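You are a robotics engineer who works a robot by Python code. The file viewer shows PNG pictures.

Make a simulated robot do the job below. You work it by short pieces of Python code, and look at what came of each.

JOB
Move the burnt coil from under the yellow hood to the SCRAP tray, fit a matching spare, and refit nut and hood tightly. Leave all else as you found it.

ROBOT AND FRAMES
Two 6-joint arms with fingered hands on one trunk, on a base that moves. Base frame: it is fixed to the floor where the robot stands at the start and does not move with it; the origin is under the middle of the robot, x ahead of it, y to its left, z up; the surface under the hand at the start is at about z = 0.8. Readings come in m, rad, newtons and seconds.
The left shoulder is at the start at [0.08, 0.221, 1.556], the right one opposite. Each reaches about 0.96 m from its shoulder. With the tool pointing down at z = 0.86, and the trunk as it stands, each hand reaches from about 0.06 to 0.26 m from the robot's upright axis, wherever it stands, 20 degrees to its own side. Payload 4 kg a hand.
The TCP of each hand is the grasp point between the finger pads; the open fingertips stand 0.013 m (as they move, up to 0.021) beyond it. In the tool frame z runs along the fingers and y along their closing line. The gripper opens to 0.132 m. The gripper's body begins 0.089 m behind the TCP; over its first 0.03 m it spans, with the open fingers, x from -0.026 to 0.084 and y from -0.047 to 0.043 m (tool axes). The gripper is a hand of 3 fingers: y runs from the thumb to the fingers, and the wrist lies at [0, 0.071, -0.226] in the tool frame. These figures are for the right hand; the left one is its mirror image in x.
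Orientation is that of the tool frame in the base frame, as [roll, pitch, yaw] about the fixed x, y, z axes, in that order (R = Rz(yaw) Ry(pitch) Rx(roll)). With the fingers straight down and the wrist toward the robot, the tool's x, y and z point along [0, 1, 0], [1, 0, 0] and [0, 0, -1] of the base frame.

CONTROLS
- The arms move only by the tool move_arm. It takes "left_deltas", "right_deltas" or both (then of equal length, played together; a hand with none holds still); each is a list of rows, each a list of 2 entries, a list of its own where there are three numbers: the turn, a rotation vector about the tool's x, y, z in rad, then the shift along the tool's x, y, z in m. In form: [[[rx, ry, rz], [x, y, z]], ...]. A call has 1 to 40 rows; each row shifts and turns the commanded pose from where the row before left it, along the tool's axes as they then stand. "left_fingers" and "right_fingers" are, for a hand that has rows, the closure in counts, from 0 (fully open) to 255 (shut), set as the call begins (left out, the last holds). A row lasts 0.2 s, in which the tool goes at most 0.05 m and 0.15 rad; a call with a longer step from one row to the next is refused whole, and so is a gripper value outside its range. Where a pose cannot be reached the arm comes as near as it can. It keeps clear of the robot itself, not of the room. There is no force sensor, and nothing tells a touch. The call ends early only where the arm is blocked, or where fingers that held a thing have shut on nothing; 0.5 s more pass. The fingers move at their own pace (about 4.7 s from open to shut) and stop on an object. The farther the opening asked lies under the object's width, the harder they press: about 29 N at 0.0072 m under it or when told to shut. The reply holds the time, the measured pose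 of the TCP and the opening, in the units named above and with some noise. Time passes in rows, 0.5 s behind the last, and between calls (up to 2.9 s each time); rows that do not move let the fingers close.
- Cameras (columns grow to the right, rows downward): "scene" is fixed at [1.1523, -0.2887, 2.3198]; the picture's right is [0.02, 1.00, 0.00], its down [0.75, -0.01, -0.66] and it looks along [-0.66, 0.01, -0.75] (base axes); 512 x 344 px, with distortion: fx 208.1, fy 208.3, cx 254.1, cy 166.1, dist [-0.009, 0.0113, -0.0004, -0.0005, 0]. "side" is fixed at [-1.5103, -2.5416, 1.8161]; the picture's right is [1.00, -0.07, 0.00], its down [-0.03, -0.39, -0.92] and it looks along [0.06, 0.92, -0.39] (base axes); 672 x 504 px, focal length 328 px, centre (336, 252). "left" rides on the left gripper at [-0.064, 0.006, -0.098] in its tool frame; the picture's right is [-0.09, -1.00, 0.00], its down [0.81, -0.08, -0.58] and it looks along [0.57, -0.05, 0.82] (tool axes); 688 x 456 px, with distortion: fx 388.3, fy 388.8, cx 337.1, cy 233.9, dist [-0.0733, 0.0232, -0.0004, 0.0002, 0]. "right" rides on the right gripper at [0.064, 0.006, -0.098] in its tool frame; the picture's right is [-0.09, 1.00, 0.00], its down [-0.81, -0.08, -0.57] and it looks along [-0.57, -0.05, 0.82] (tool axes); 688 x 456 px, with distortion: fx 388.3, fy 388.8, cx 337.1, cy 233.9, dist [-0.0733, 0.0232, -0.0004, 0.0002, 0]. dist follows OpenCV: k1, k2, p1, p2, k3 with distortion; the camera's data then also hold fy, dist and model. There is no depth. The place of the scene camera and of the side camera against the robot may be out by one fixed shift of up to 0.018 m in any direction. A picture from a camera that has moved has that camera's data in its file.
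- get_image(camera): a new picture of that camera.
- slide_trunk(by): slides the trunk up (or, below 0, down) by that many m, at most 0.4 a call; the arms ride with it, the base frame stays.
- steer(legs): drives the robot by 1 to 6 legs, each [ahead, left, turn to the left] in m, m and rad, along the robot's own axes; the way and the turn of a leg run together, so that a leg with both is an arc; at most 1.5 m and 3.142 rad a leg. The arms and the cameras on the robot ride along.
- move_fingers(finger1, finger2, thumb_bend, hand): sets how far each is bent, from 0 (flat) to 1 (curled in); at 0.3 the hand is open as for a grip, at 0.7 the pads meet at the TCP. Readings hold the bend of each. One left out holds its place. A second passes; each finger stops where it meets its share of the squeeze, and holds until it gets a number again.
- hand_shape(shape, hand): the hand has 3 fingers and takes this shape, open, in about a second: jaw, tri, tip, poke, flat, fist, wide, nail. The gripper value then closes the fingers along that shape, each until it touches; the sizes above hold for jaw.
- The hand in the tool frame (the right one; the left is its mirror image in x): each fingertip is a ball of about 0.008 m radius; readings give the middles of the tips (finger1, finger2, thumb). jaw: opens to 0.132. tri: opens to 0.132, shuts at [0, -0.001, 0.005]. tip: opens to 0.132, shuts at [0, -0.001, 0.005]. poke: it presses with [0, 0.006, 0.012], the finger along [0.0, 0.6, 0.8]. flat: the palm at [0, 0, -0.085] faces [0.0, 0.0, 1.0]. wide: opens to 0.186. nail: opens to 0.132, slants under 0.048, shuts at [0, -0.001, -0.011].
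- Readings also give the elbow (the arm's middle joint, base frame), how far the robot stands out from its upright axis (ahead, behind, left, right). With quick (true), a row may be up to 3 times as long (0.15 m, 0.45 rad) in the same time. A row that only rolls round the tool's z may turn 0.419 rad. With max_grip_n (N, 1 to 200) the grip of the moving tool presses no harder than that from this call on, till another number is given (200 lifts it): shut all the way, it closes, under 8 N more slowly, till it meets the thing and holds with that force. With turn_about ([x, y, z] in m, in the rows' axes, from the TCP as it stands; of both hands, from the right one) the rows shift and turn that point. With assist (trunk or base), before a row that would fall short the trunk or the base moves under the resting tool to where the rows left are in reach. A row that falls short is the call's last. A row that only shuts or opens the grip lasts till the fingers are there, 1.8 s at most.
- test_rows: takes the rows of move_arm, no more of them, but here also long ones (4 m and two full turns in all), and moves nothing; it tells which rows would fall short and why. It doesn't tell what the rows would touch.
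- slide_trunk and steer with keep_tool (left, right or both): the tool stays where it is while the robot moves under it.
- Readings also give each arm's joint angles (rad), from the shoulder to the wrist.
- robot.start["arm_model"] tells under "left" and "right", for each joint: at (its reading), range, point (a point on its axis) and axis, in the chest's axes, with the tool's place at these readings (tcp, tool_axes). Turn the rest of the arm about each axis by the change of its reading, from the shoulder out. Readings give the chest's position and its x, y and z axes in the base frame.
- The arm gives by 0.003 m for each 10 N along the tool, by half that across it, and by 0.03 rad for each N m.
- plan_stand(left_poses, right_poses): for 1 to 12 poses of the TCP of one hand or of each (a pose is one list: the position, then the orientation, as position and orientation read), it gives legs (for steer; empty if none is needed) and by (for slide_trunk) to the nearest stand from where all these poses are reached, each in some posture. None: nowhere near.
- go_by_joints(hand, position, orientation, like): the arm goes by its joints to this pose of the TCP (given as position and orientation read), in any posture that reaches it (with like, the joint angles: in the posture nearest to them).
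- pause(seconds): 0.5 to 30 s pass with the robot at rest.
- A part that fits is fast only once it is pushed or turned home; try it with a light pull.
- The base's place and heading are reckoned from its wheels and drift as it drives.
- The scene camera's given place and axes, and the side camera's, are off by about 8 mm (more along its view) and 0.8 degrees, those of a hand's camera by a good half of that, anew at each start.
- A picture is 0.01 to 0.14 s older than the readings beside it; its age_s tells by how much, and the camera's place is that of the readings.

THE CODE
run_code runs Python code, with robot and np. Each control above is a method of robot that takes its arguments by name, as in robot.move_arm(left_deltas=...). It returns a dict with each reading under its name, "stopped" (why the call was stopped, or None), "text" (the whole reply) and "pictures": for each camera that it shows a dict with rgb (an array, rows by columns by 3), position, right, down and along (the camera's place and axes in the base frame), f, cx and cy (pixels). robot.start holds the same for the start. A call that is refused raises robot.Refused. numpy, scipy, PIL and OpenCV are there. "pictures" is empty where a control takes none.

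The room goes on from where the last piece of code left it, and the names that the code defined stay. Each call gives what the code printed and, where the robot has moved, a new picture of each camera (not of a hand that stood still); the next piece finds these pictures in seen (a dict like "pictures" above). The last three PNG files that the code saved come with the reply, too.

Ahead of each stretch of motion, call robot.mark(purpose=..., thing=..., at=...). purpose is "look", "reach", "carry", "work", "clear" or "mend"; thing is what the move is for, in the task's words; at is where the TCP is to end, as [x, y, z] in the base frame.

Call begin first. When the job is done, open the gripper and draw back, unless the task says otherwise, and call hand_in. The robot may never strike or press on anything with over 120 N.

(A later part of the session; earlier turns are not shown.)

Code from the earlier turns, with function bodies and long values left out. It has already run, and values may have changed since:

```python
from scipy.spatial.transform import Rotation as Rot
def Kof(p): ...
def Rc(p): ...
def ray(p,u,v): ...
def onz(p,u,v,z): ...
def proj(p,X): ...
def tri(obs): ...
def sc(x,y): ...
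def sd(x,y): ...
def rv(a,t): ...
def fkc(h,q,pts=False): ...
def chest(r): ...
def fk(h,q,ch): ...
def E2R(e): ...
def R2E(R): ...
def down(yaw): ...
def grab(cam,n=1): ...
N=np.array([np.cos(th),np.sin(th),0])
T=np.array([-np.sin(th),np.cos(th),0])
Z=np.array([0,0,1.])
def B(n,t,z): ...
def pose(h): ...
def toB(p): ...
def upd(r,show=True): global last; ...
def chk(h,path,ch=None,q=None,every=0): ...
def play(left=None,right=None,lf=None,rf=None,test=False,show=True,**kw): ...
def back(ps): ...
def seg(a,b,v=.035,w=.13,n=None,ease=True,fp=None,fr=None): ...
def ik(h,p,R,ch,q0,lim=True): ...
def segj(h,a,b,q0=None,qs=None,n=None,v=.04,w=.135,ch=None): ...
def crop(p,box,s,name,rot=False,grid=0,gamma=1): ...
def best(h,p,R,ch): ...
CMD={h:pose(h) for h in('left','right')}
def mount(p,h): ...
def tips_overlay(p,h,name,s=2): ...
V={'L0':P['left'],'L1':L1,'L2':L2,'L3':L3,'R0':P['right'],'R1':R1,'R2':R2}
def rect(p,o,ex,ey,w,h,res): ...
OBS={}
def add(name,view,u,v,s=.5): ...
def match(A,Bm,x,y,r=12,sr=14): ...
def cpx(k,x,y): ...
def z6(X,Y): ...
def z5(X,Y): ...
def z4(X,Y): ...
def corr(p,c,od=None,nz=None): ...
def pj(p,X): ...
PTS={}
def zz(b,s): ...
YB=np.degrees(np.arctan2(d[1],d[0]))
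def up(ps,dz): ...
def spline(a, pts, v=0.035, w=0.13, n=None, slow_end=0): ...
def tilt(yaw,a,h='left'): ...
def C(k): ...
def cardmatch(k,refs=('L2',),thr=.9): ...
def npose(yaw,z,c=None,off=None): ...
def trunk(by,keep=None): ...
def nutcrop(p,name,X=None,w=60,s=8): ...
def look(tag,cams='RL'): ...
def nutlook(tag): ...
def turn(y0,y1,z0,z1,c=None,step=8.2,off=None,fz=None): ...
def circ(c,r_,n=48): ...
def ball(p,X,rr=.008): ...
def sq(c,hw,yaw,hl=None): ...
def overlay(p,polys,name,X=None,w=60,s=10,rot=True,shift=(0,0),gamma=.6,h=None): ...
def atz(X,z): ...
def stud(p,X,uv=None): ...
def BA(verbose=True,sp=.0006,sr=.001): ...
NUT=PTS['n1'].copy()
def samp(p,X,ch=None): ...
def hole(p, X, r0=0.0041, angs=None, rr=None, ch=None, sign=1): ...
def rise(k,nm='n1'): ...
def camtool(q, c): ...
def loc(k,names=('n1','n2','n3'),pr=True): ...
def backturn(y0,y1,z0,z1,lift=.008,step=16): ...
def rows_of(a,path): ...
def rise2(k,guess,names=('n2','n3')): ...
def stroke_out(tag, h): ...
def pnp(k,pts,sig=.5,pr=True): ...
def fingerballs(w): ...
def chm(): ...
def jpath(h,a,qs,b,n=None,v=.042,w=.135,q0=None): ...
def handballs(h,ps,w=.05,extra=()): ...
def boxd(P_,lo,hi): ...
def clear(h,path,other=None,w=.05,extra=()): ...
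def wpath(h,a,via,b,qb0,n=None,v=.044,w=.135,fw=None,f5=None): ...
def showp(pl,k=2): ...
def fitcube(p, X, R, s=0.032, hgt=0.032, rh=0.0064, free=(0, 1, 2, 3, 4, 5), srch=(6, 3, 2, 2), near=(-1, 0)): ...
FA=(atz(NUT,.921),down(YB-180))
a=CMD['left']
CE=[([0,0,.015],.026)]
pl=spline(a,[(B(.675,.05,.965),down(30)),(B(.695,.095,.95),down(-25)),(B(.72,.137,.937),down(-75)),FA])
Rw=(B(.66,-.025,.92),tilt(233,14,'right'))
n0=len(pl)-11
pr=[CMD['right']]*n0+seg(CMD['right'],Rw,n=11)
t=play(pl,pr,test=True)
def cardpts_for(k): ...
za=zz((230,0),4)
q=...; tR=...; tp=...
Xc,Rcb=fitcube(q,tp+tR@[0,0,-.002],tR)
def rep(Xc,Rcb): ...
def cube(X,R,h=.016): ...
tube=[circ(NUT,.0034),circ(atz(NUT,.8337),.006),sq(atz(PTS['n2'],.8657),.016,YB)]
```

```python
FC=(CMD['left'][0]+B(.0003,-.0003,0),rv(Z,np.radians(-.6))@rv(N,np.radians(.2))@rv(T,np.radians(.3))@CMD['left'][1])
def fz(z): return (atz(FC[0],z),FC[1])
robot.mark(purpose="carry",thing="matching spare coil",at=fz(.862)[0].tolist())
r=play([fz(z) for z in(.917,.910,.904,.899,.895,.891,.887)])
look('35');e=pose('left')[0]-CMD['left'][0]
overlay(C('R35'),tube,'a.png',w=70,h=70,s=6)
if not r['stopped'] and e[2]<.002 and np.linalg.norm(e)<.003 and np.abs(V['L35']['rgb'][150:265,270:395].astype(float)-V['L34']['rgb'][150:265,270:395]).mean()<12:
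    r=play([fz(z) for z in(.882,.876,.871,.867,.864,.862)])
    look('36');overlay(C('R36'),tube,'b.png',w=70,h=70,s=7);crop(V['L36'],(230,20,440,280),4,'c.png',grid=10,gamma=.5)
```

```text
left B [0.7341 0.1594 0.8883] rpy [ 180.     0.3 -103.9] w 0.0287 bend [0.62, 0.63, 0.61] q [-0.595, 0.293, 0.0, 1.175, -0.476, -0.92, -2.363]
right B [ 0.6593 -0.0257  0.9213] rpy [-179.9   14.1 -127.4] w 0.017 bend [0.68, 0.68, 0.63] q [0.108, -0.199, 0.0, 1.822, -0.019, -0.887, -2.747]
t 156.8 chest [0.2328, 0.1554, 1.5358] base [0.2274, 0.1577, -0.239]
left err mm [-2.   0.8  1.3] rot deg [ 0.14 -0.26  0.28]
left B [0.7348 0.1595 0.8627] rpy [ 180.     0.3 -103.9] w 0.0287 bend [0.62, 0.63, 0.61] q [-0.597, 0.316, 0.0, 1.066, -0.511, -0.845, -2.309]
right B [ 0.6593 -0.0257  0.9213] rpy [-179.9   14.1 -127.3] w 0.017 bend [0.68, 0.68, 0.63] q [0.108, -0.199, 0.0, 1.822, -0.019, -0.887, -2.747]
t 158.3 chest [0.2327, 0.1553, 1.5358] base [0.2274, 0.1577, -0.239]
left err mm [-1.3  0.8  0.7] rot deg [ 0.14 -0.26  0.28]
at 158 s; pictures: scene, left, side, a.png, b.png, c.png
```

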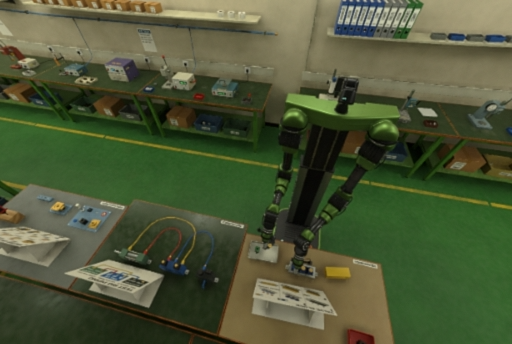

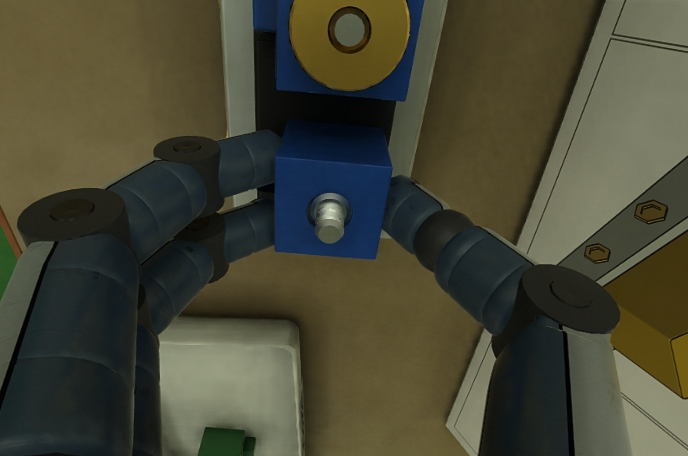

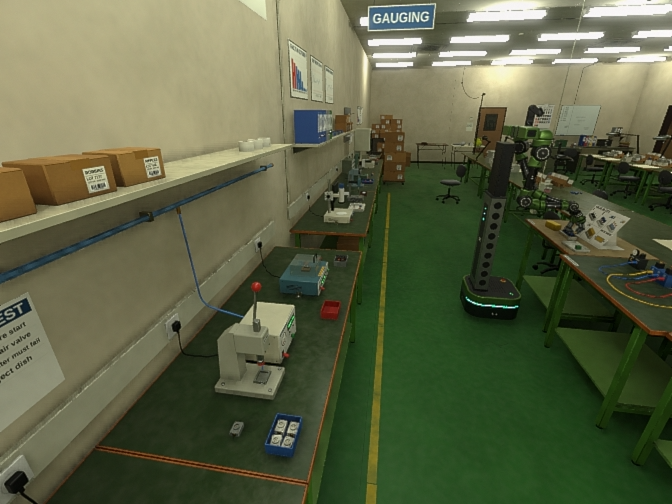

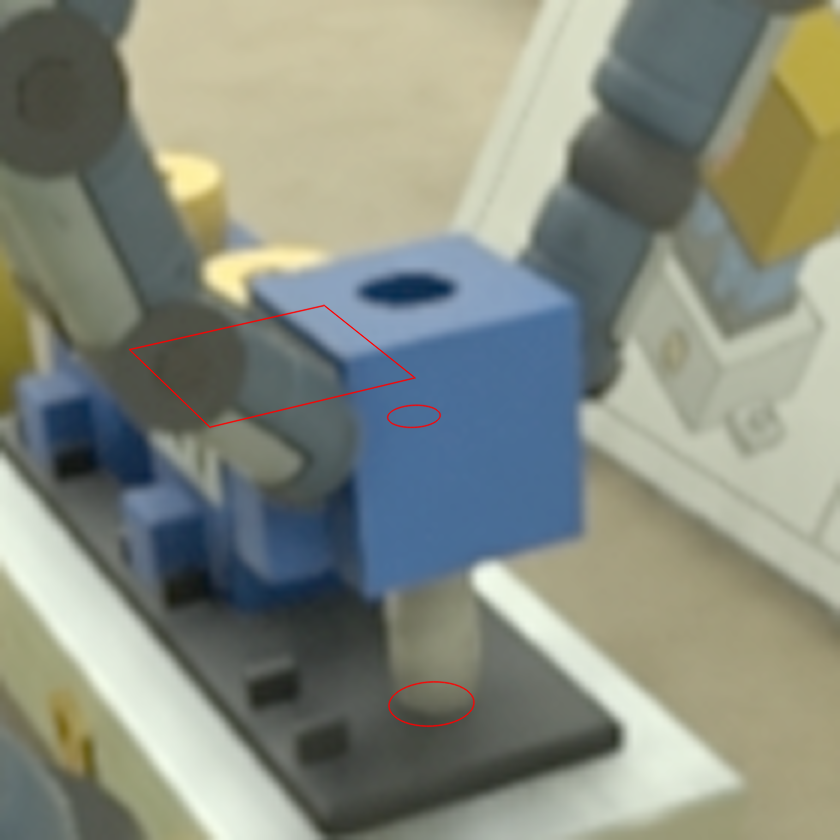

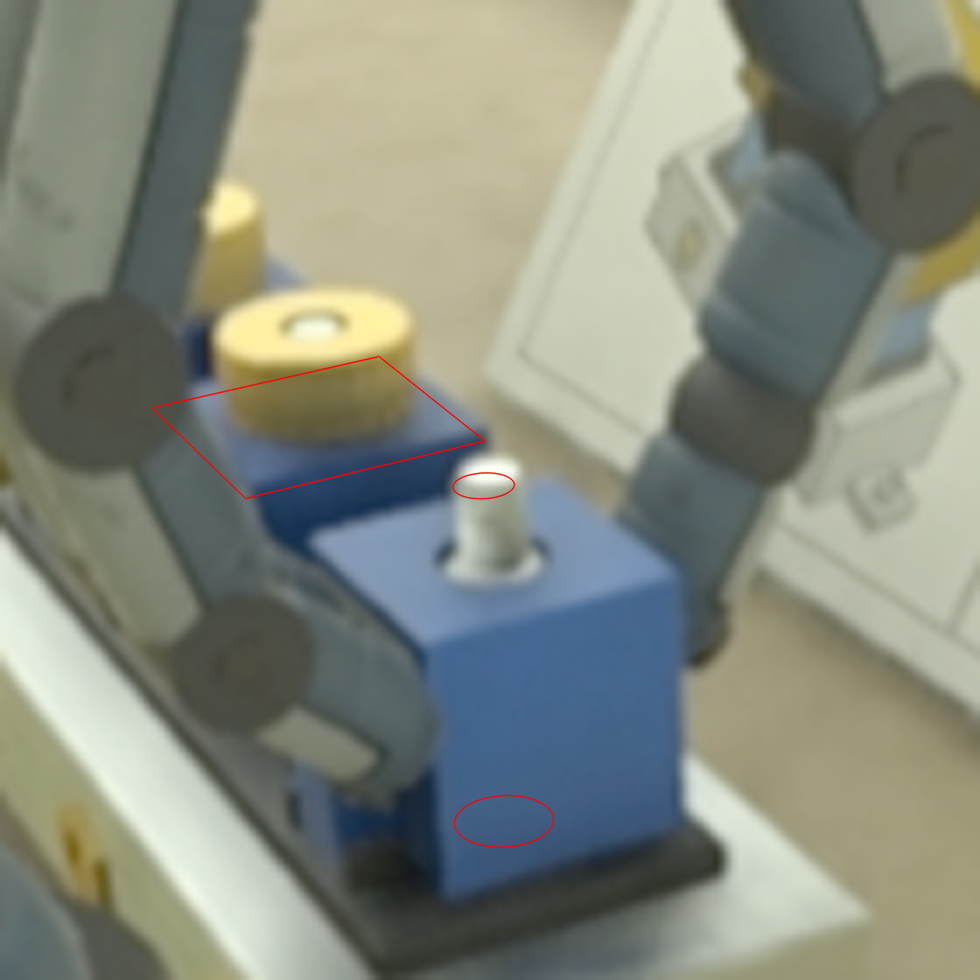

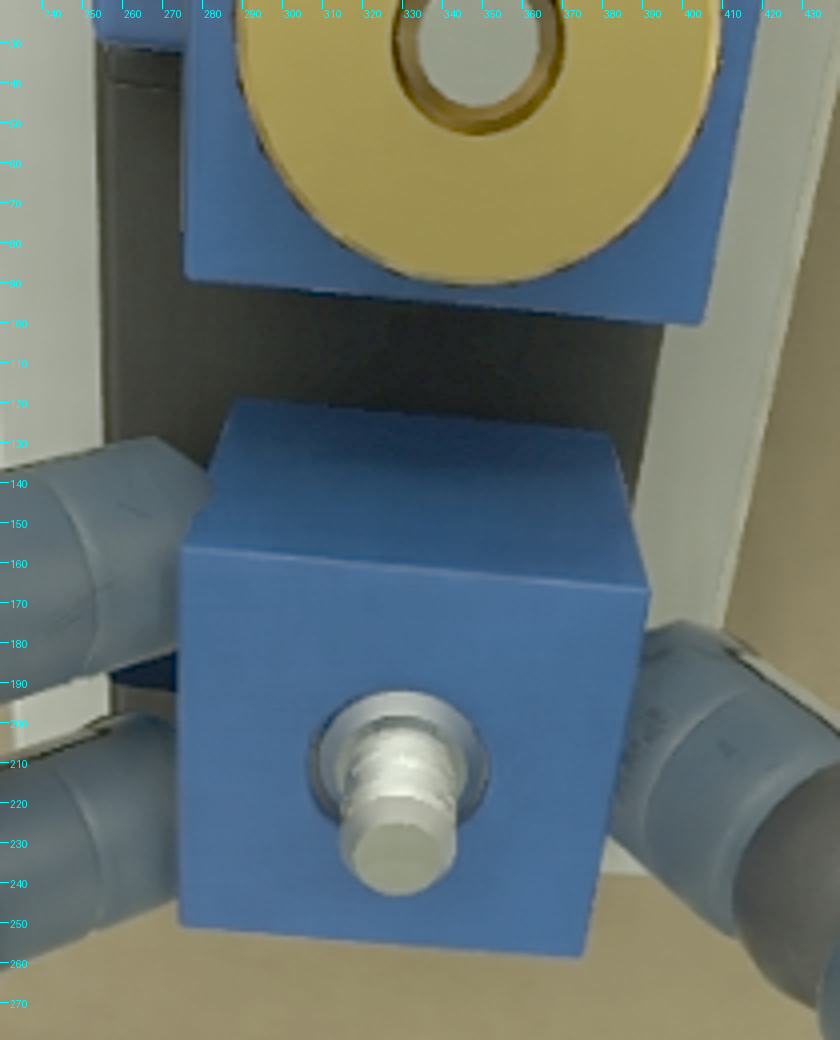

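```python
robot.mark(purpose="work",thing="matching spare coil",at=fz(.86)[0].tolist())
r=play([fz(.860)],show=True)
Lw=(B(.635,.335,.925),tilt(-73,28))
pl=[fz(.862)]*2+[fz(.868),fz(.888)]+spline(fz(.888),[(B(.728,.175,.915),down(-101)),Lw])
OFFN=np.array([-.0008,-.0005,0]);NA=npose(262,.897,off=OFFN)
n0=len(pl)-6;pr=[CMD['right']]*n0+spline(CMD['right'],[(B(.728,.14,.91),down(259)),NA],n=8)
chk('left',pl,ch=chm());chk('right',pr,ch=chm());clear('left',pl,pr,.045)
for h,p_ in(('left',pl),('right',pr)): print(np.linalg.norm(np.array(rows_of(CMD[h],p_)),axis=2).max(0))
t=play(pl,pr,test=True)
if 'every row' in t['text']:
    robot.mark(purpose="carry",thing="nut",at=npose(262,.885,off=OFFN)[0].tolist())
    r=play(pl,pr,lf=160);look('37')
    nutcrop(C('L37'),'a.png');crop(V['R37'],(270,120,400,260),8,'b.png',grid=10,gamma=.7)
```

```text
left B [0.7359 0.1599 0.8632] rpy [ 180.     0.3 -103.9] w 0.0287 bend [0.62, 0.63, 0.61] q [-0.595, 0.318, 0.0, 1.061, -0.511, -0.841, -2.307]
right B [ 0.6591 -0.0257  0.9214] rpy [-179.8   14.1 -127.4] w 0.017 bend [0.68, 0.68, 0.63] q [0.108, -0.199, 0.0, 1.822, -0.019, -0.887, -2.747]
t 158.7 chest [0.2324, 0.1554, 1.5359] base [0.2274, 0.1577, -0.239]
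left err mm [-0.3  1.2  3.2] rot deg [ 0.14 -0.26  0.28]
left n 12 worst 0.0 qmin [-0.6  -0.33  1.07 -0.5  -1.03 -2.38] qmax [-0.16  0.32  1.89 -0.2  -0.75 -2.15] end [-0.16 -0.33  1.89 -0.2  -0.75 -2.18]
right n 14 worst 0.0 qmin [-0.39 -0.2   1.42 -0.24 -0.95 -2.77] qmax [ 0.11  0.13  1.83 -0.01 -0.89 -2.7 ] end [-0.39  0.13  1.42 -0.24 -0.89 -2.77]
left clear card,block,hood,green,hand,bench [ 0.074 -0.011  0.052  0.227  0.097  0.046] [ 0  0 11  0  3  0]
[0.1155 0.0385]
[0.0832 0.0315]
every row is in reach
left fingertips at the last pose, as now bent (base frame): [[0.674, 0.174, 0.915], [0.68, 0.154, 0.927], [0.718, 0.178, 0.922]]
right fingertips at the last pose, as now bent (base frame): [[0.738, -0.034, 0.892], [0.741, -0.01, 0.893], [0.77, -0.027, 0.894]]
left B [0.6337 0.337  0.9255] rpy [-179.7  -28.2  -73.1] w 0.0501 bend [0.55, 0.55, 0.55] q [-0.15, -0.333, 0.0, 1.888, -0.201, -0.737, -2.178]
right B [0.7336 0.1592 0.8981] rpy [179.9  -0.2 -98.2] w 0.0157 bend [0.68, 0.68, 0.63] q [-0.393, 0.14, 0.0, 1.407, -0.246, -0.883, -2.756]
t 162.6 chest [0.2317, 0.1585, 1.5362] base [0.2274, 0.1577, -0.239]
left err mm [-1.3  2.   0.5] rot deg [-0.02 -0.34  0.04]
right err mm [-1.9  1.1  1.1] rot deg [-0.18  0.07 -0.21]
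at 163 s; pictures: scene, right, left, side, a.png, b.png
```

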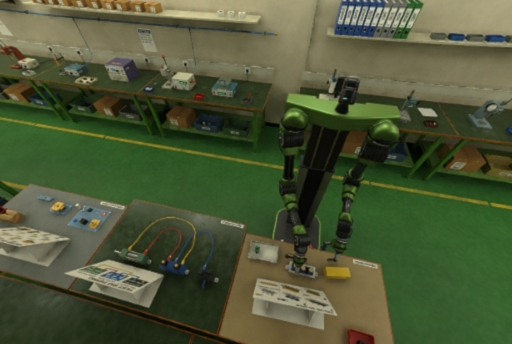

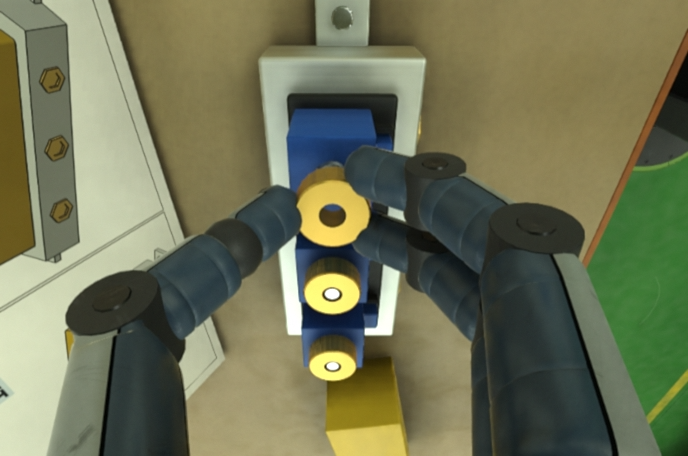

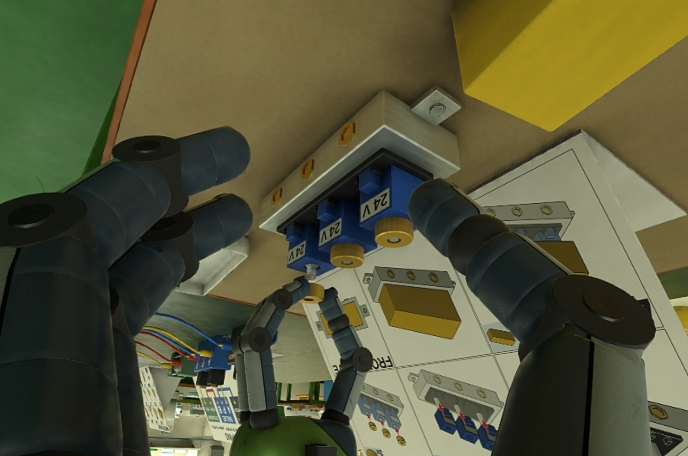

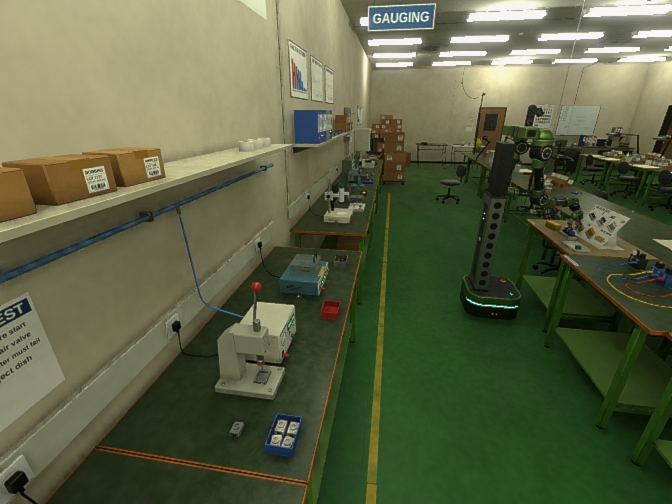

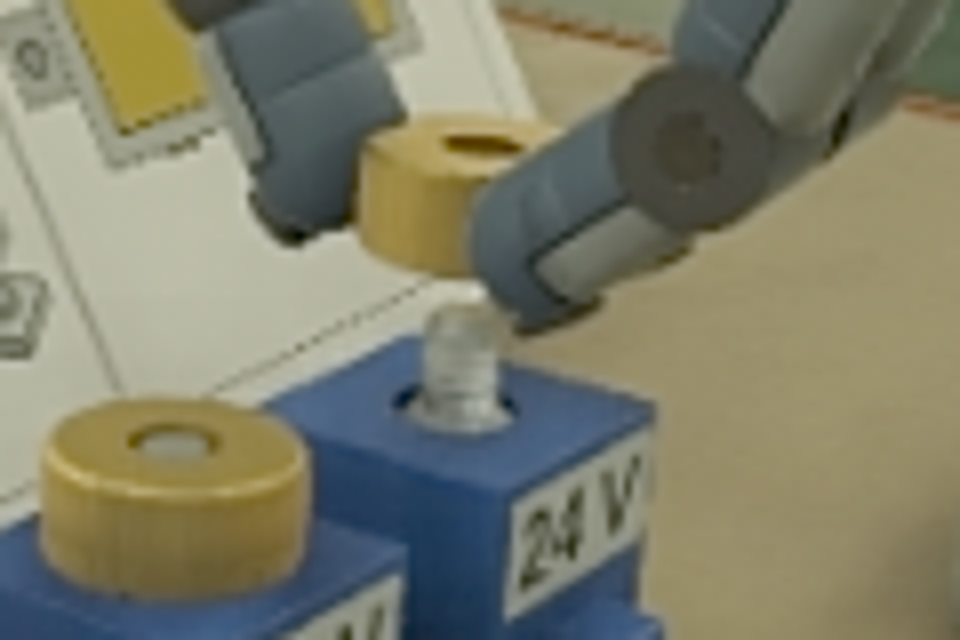

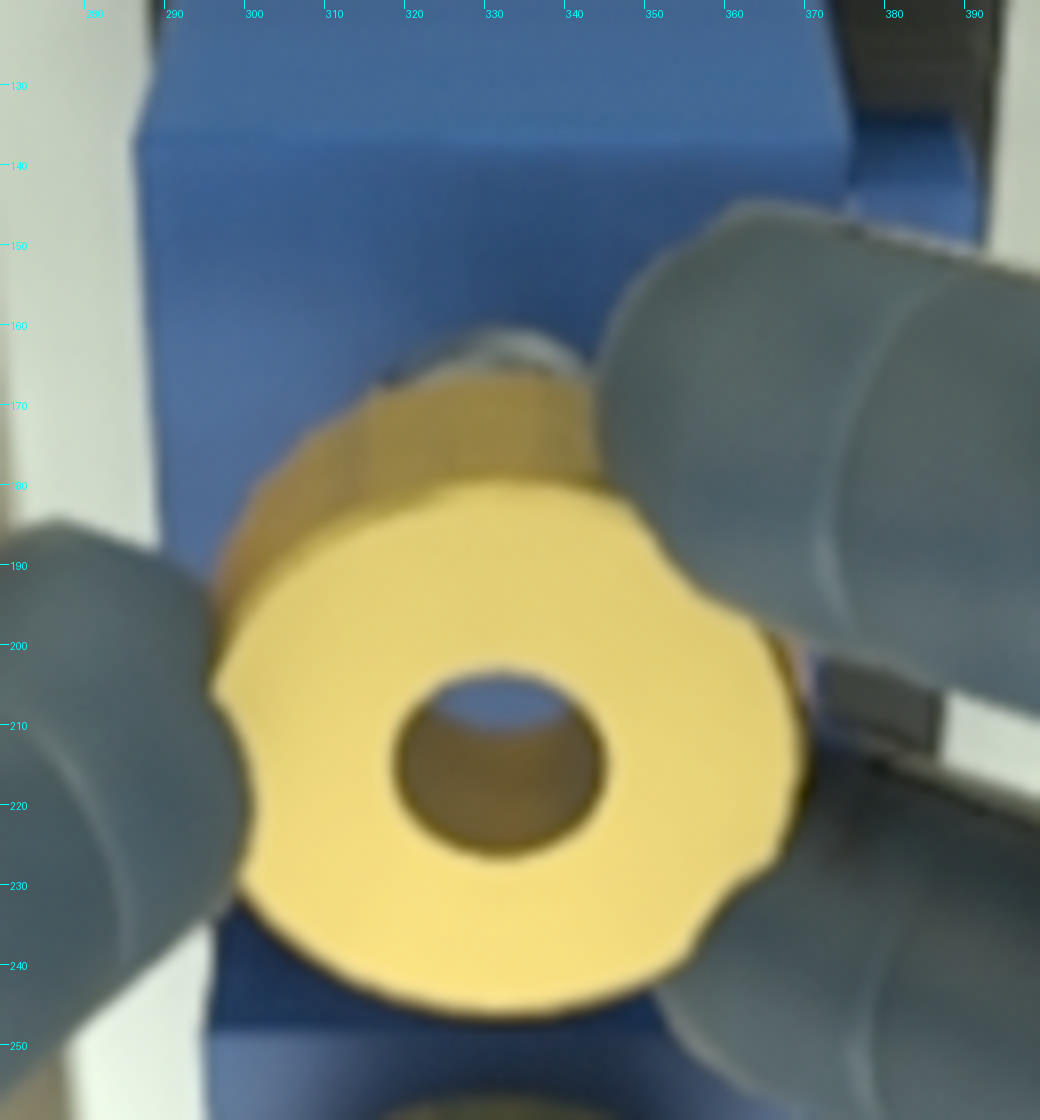

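```python
def nutoff(k,zt=.0025):
    p,(tp,tR)=loc(k,('n2','n3'));X=tp+tR@[-.0008,-.0007,zt];c,r_=hole(p,X,rr=np.linspace(-.0008,.0016,49))
    print('nut top vs stud top',(toB(c-NUT)*1000).round(2),'r',round(r_*1000,2),'in tool',(tR.T@(c-tp)*1000).round(2),'hand-cmd',(toB(tp-CMD['right'][0])*1000).round(1));return c
c25=nutoff('R25');c=nutoff('R37')
qL,_=loc('L37',('n2','n3'))
overlay(qL,[circ(c,.0122),circ(c-.011*Z,.0122),circ(c,.0042),circ(NUT,.0034)],'a.png',w=40,s=14)
```

```text
R25 2 cam shift [-0.9 -0.6 -0.3] vs reading [-0.2 -1.2 -0.1] stud top in tool [-1.   0.5 12. ]
nut top vs stud top [ 1.08 -0.06  9.51] r 4.27 in tool [-0.85 -0.51  2.5 ] hand-cmd [ 1.1 -0.1 -8.3]
R37 2 cam shift [-0.1 -0.1  0.3] vs reading [ 1.  -0.6 -1.8] stud top in tool [-0.3 -1.4 19.6]
nut top vs stud top [-0.6  -0.02 17.14] r 4.3 in tool [-0.33 -0.78  2.5 ] hand-cmd [-0.9  0.4 -0.7]
L37 2 cam shift [-0.2 -0.5 -0.1] vs reading [1.  0.1 0.4] stud top in tool [157.1   6.  140.2]
at 163 s; pictures: a.png
```

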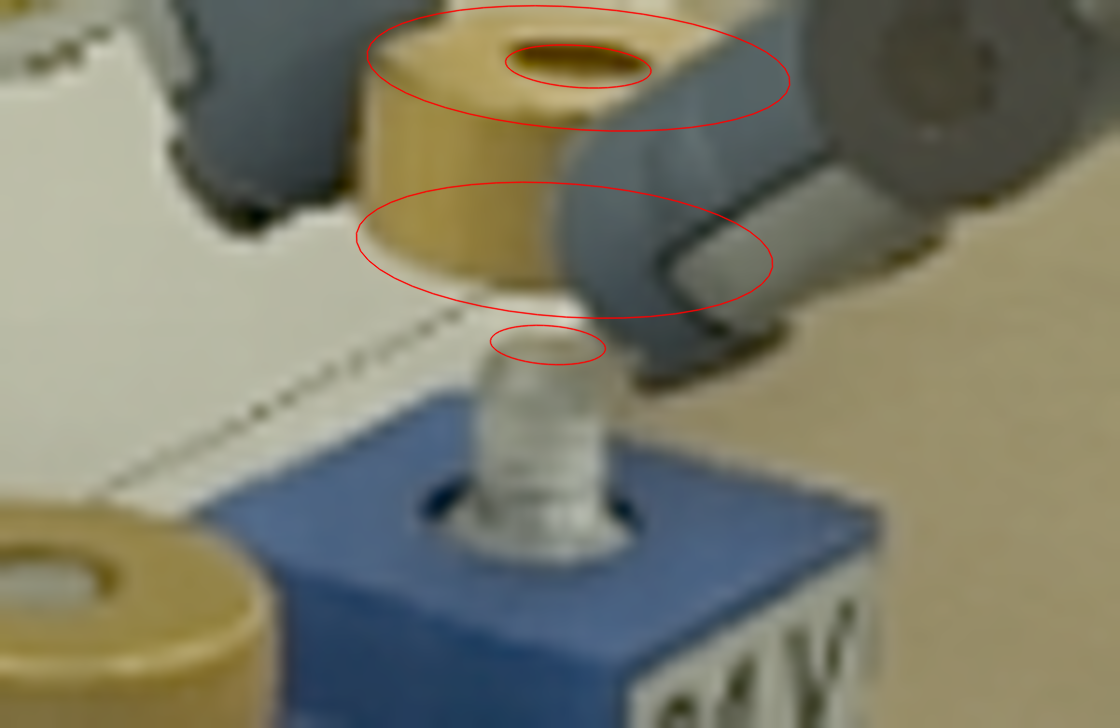

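```python
NC=NUT+B(.0008,0,0)
pr=[npose(262,z,off=OFFN) for z in(.894,.8915,.8895,.8875,.8858)]
robot.mark(purpose="carry",thing="nut",at=pr[-1][0].tolist())
r=play(None,pr);nutlook('38');c=nutoff('R38')
```

```text
left B [0.634  0.337  0.9254] rpy [-179.6  -28.3  -73.1] w 0.0501 bend [0.55, 0.55, 0.55] q [-0.15, -0.333, 0.0, 1.887, -0.201, -0.737, -2.178]
right B [0.7358 0.1582 0.8865] rpy [179.9  -0.2 -98.2] w 0.0157 bend [0.68, 0.68, 0.63] q [-0.391, 0.143, 0.0, 1.37, -0.253, -0.852, -2.747]
t 164.0 chest [0.2317, 0.1585, 1.5362] base [0.2274, 0.1577, -0.239]
right err mm [0.3 0.1 0.7] rot deg [-0.18  0.07 -0.21]
[[0.0114, 0.0113, 0.0048], [-0.0115, 0.0125, 0.0041], [0.0, -0.0198, 0.0042]] None
R38 2 cam shift [-0.3 -0.5  0.5] vs reading [-1.1 -0.4 -0.5] stud top in tool [-1.1 -1.3  9.3]
nut top vs stud top [-0.42 -0.7   6.85] r 4.31 in tool [-0.37 -0.82  2.5 ] hand-cmd [-0.8 -0.3  0.2]
at 164 s; pictures: scene, right, side, a.png, b.png
```

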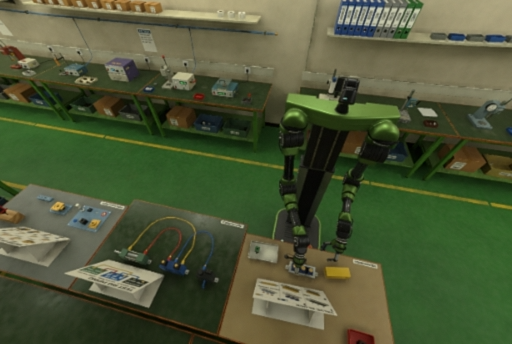

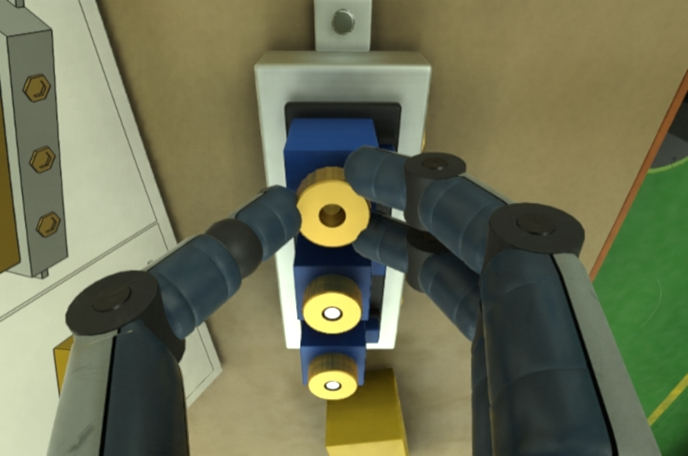

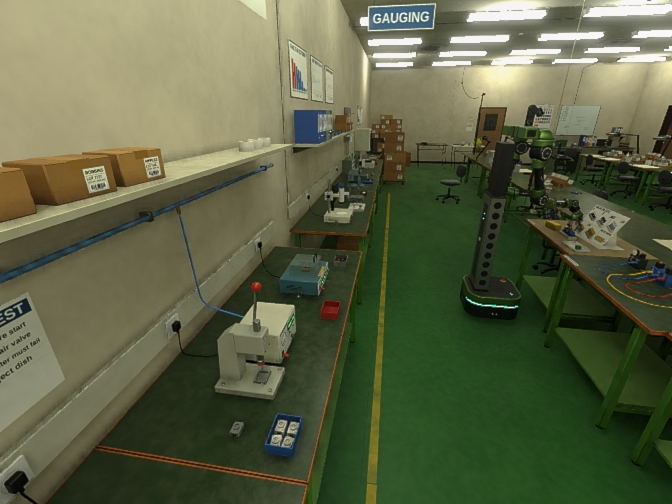

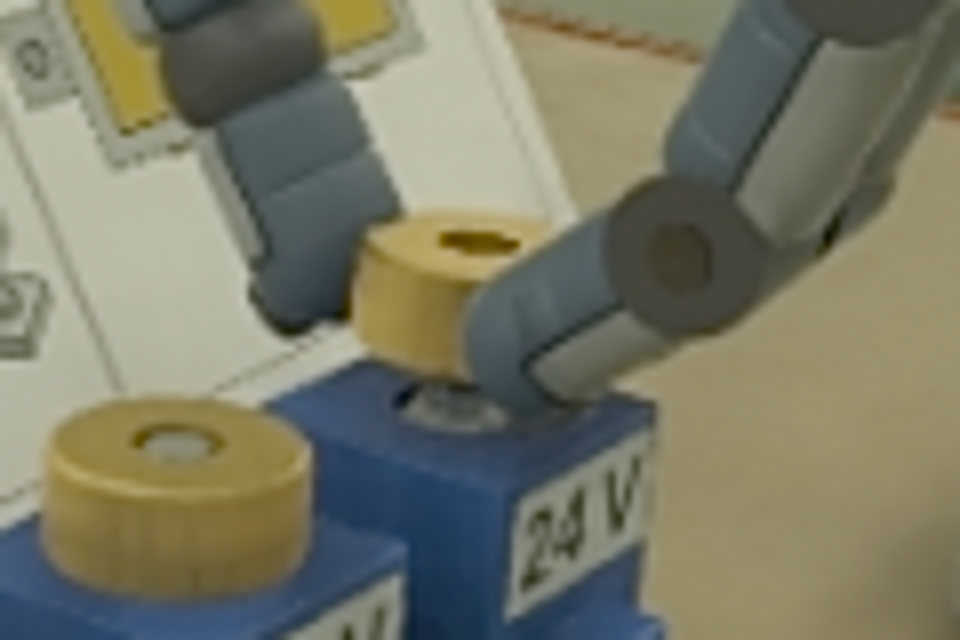

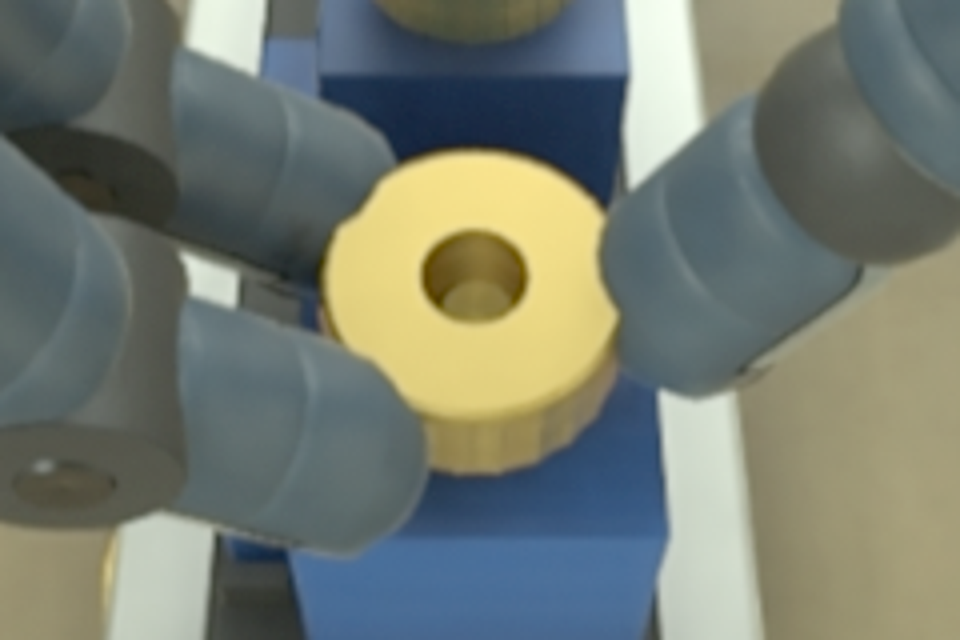

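```python
NC=NUT+B(.0008,.0003,0);OFFN=np.array([-.0004,-.0005,0])
r=play(None,[npose(262,.8832,off=OFFN)]+turn(262,100,.8830,.8826,step=6,off=OFFN)) if robot.mark(purpose="work",thing="nut",at=npose(-70,.883)[0].tolist()) or True else None
look('39');rise2('R39',.0048,('n2',));nutcrop(C('L39'),'c.png')
if not r['stopped'] and np.linalg.norm(pose('right')[0]-CMD['right'][0])<.005:
    r=play(None,turn(100,-70,.8826,.8822,step=7,off=OFFN))
nutlook('40');rise2('R40',.0042)
```

```text
left B [0.6338 0.3374 0.9255] rpy [-179.6  -28.3  -73.1] w 0.0501 bend [0.55, 0.55, 0.55] q [-0.15, -0.335, 0.0, 1.888, -0.201, -0.737, -2.178]
right B [0.7364 0.1606 0.8817] rpy [-179.7    0.2   99.7] w 0.0166 bend [0.68, 0.68, 0.63] q [-0.36, 0.691, 0.0, 0.501, -0.038, -1.894, -0.051]
t 170.6 chest [0.2326, 0.1579, 1.5357] base [0.2274, 0.1577, -0.239]
right err mm [-0.6  0.8 -0.9] rot deg [-0.29  0.22 -0.31]
R39 nut top over stud top 4.66 r 4.32 nut top in tool [-0.3 -0.9  2.7] hand-cmd [-0.4 -0.3  1.4]
left B [0.6336 0.3368 0.9256] rpy [-179.6  -28.3  -73.1] w 0.0501 bend [0.55, 0.55, 0.55] q [-0.15, -0.332, 0.0, 1.887, -0.201, -0.737, -2.178]
right B [0.7361 0.1584 0.8819] rpy [-179.6   -0.1  -70.1] w 0.0156 bend [0.68, 0.68, 0.64] q [-0.311, 0.147, 0.0, 1.354, 0.241, -0.831, 2.761]
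t 176.3 chest [0.2313, 0.1577, 1.5346] base [0.2274, 0.1577, -0.239]
right err mm [-0.4 -0.3 -0.3] rot deg [ 0.12 -0.38 -0.07]
[[0.0119, 0.0121, 0.0051], [-0.0115, 0.0124, 0.0048], [0.0003, -0.0174, 0.0037]] [334.6022 210.1923]
R40 nut top over stud top 3.86 r 4.24 nut top in tool [-0.3 -0.1  2. ] hand-cmd [-0.5  0.   0.4]
at 176 s; pictures: scene, right, side, c.png, a.png, b.png
```

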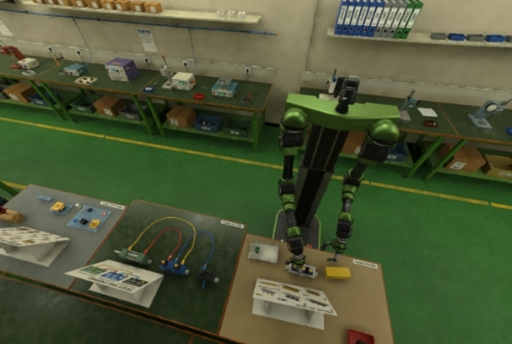

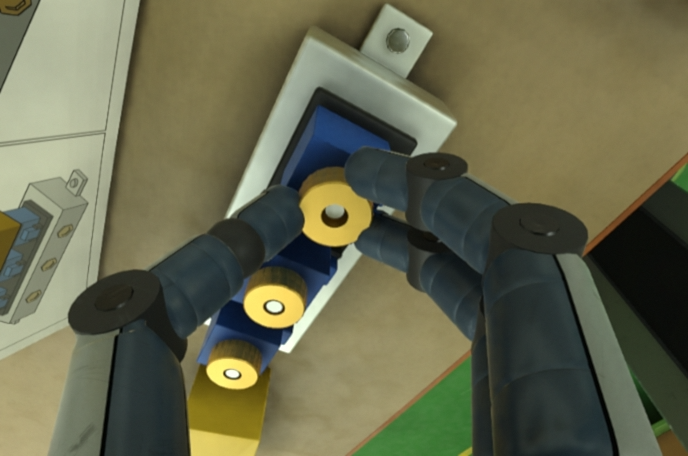

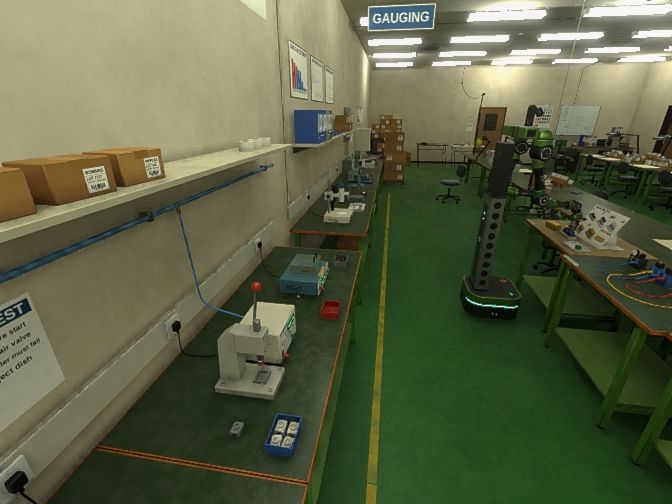

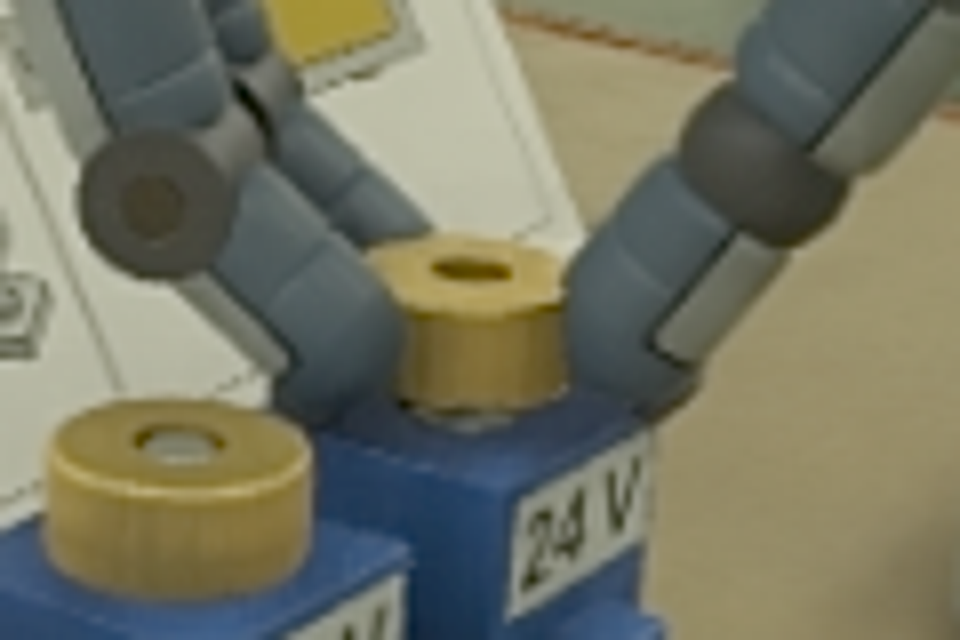

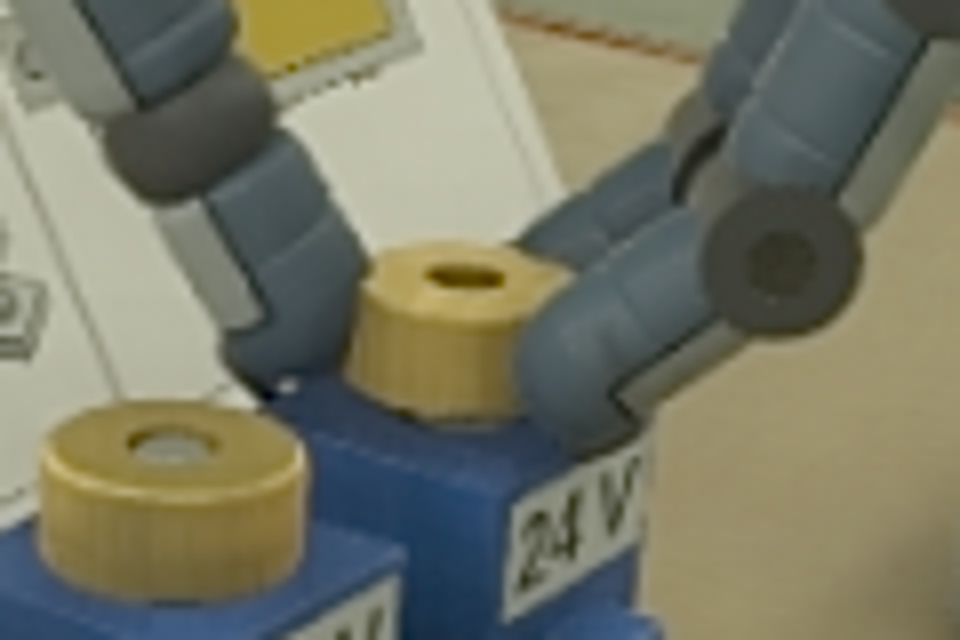

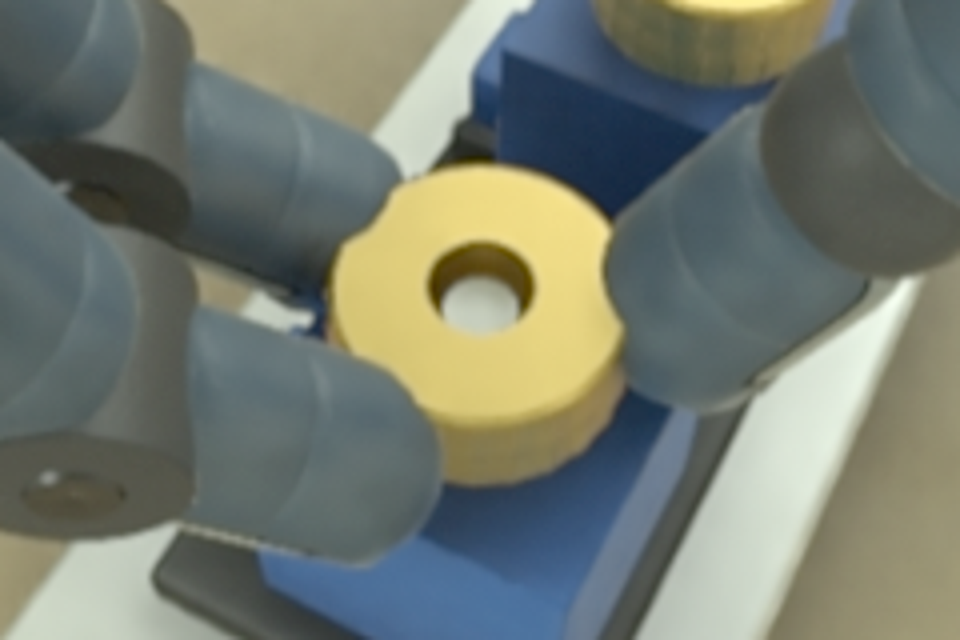

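```python
OFF=np.array([0,.0008,0])
def stroke_in(tag,h,zs0,zs1,y1=-70,grip=12):
    # zs0, zs1: wanted height of the TCP over the stud's top at the start and end
    z=NUT[2]+zs0-.0006
    r=play(None,backturn(-70,262,CMD['right'][0][2]+.0005,z),rf=197,show=False)
    look(tag+'a','R');rise2('R'+tag+'a',h)
    if r['stopped']: return
    dz=np.clip(NUT[2]+zs0-loc('R'+tag+'a',('n2','n3'),pr=False)[1][0][2],-.0012,.0012)*.7;z+=dz;print('dz',dz)
    r=play(None,[npose(262,z)]*2,rf=255,max_grip_n=grip,show=False)
    r=play(None,turn(262,y1,z,NUT[2]+zs1-.0006,step=8.55))
    nutlook(tag);loc('R'+tag,('n2','n3'));return rise2('R'+tag,h-.0011)
robot.mark(purpose="work",thing="nut",at=npose(-70,.883)[0].tolist())
hN=stroke_in('41',.0039,.0076,.0065)
```

```text
R41a nut top over stud top 3.84 r 4.25 nut top in tool [-1.   0.2  5.2] hand-cmd [-0.5 -1.1  2.1]
dz -0.0008399999999999999
left B [0.6337 0.3368 0.9255] rpy [-179.6  -28.4  -73.1] w 0.0501 bend [0.55, 0.55, 0.55] q [-0.15, -0.333, 0.0, 1.888, -0.201, -0.737, -2.178]
right B [0.7366 0.1599 0.8841] rpy [-179.8   -0.1  -69.9] w 0.016 bend [0.68, 0.67, 0.64] q [-0.311, 0.148, 0.0, 1.354, 0.244, -0.834, 2.756]
t 192.8 chest [0.2313, 0.1568, 1.535] base [0.2274, 0.1577, -0.239]
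right err mm [-0.7  0.1  1.5] rot deg [ 0.07 -0.2   0.1 ]
[[0.0118, 0.0126, 0.0053], [-0.0117, 0.0137, 0.0047], [0.0003, -0.0177, 0.0026]] [337.0612 208.4669]
R41 2 cam shift [ 0.7 -0.6 -0.4] vs reading [-0.  -0.4 -1.2] stud top in tool [0.  0.9 6.2]
R41 nut top over stud top 2.82 r 4.23 nut top in tool [0.  0.8 3.4] hand-cmd [-0.8 -0.3  0.3]
at 193 s; pictures: scene, side, a.png, b.png
```

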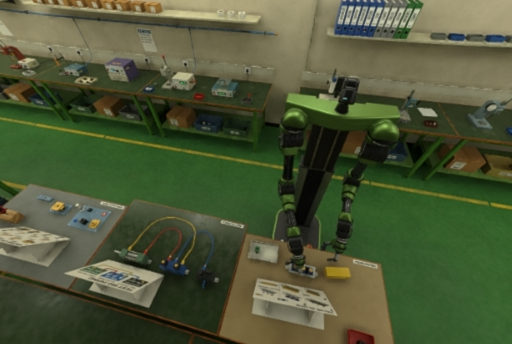

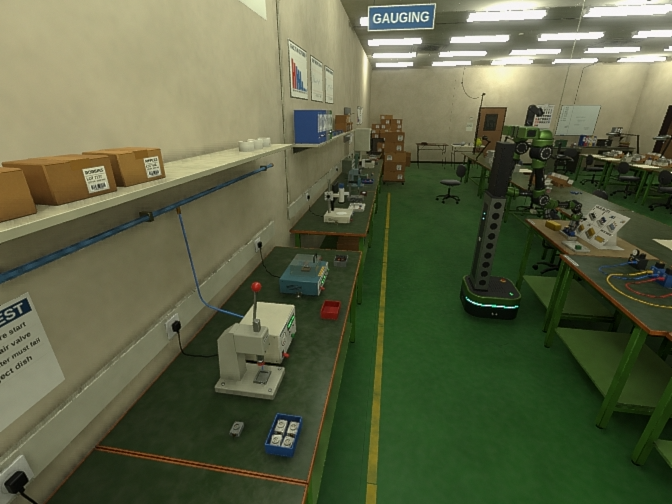

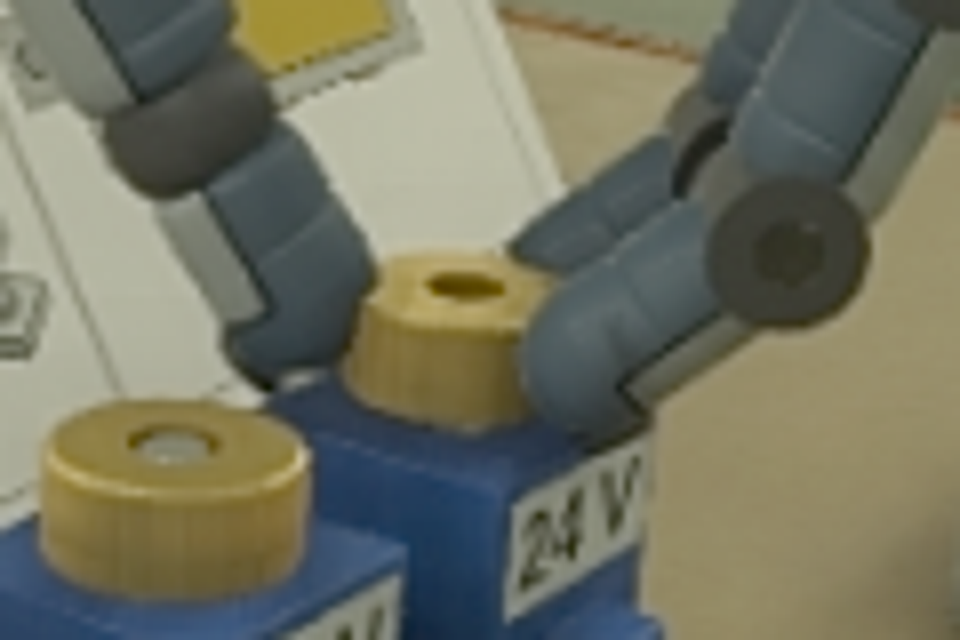

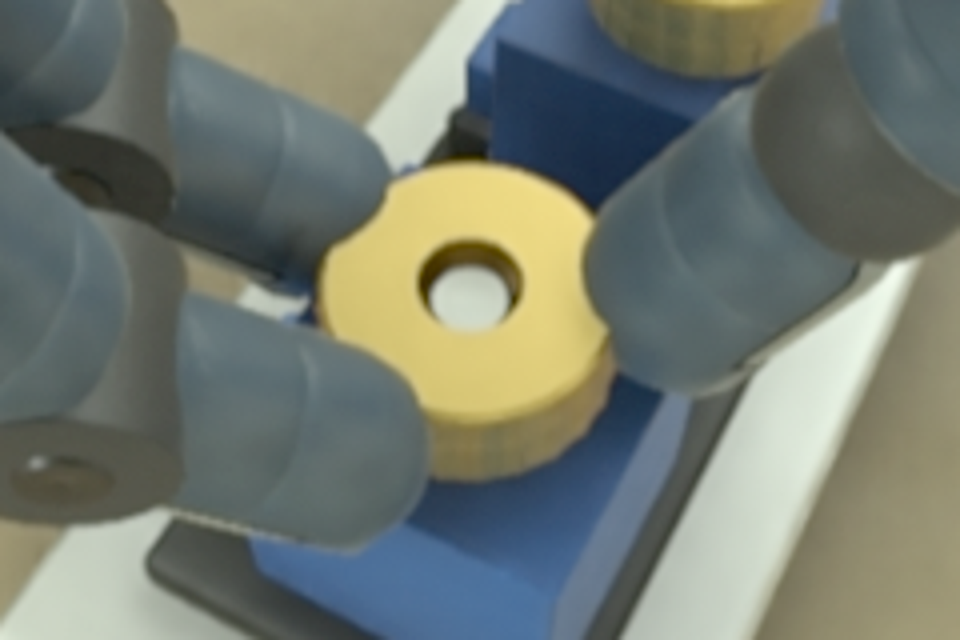

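```python
def stroke_in(tag,h,zs0,zs1,y1=-70,grip=12,step=8.55):
    z=NUT[2]+zs0-.0016
    r=play(None,backturn(-70,262,CMD['right'][0][2]+.0005,z),rf=197,show=False)
    look(tag+'a','R');rise2('R'+tag+'a',h)
    if r['stopped']: return
    dz=np.clip(NUT[2]+zs0-loc('R'+tag+'a',('n2','n3'),pr=False)[1][0][2],-.0012,.0012)*.7;z+=dz;print('dz',dz)
    r=play(None,[npose(262,z)]*2,rf=255,max_grip_n=grip,show=False)
    look(tag+'b','R');rise2('R'+tag+'b',h)
    r=play(None,turn(262,y1,z,NUT[2]+zs1-.0008,step=step))
    nutlook(tag);loc('R'+tag,('n2','n3'));return rise2('R'+tag,h-.0011*(262-y1)/332)
robot.mark(purpose="work",thing="nut",at=npose(-70,.883)[0].tolist())
hN=stroke_in('42',.0027,.0073,.0063)
print(rise('R42'),rise('R42','n2'))
```

```text
R42a nut top over stud top 2.54 r 4.23 nut top in tool [-1.7  0.5  5.1] hand-cmd [-0.2 -1.7  1.9]
dz -0.0002414267230975153
R42b nut top over stud top 2.5 r 4.24 nut top in tool [-1.5  0.9  4.6] hand-cmd [ 0.2 -1.5  1.7]
left B [0.6342 0.3366 0.9254] rpy [-179.7  -28.2  -73.1] w 0.0501 bend [0.55, 0.55, 0.55] q [-0.15, -0.333, 0.0, 1.888, -0.201, -0.737, -2.178]
right B [0.7378 0.1581 0.8832] rpy [179.9  -0.2 -69.9] w 0.0161 bend [0.67, 0.66, 0.64] q [-0.311, 0.15, 0.0, 1.353, 0.241, -0.838, 2.758]
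t 210.2 chest [0.2324, 0.1559, 1.5357] base [0.2274, 0.1577, -0.239]
right err mm [ 0.4 -1.6  1. ] rot deg [-0.19 -0.02  0.1 ]
[[0.0117, 0.0134, 0.005], [-0.0125, 0.0149, 0.0053], [-0.0007, -0.017, 0.0036]] [337.9501 211.8181]
R42 2 cam shift [-0.1  0.1  0.2] vs reading [-0.3  0.2 -0.2] stud top in tool [-1.5  0.9  6.3]
R42 nut top over stud top 1.39 r 4.25 nut top in tool [-1.5  1.   4.9] hand-cmd [ 0.1 -1.4  0.8]
(np.float64(1.26), np.float64(4.3)) (np.float64(0.34), np.float64(4.24))
at 210 s; pictures: scene, side, a.png, b.png
```

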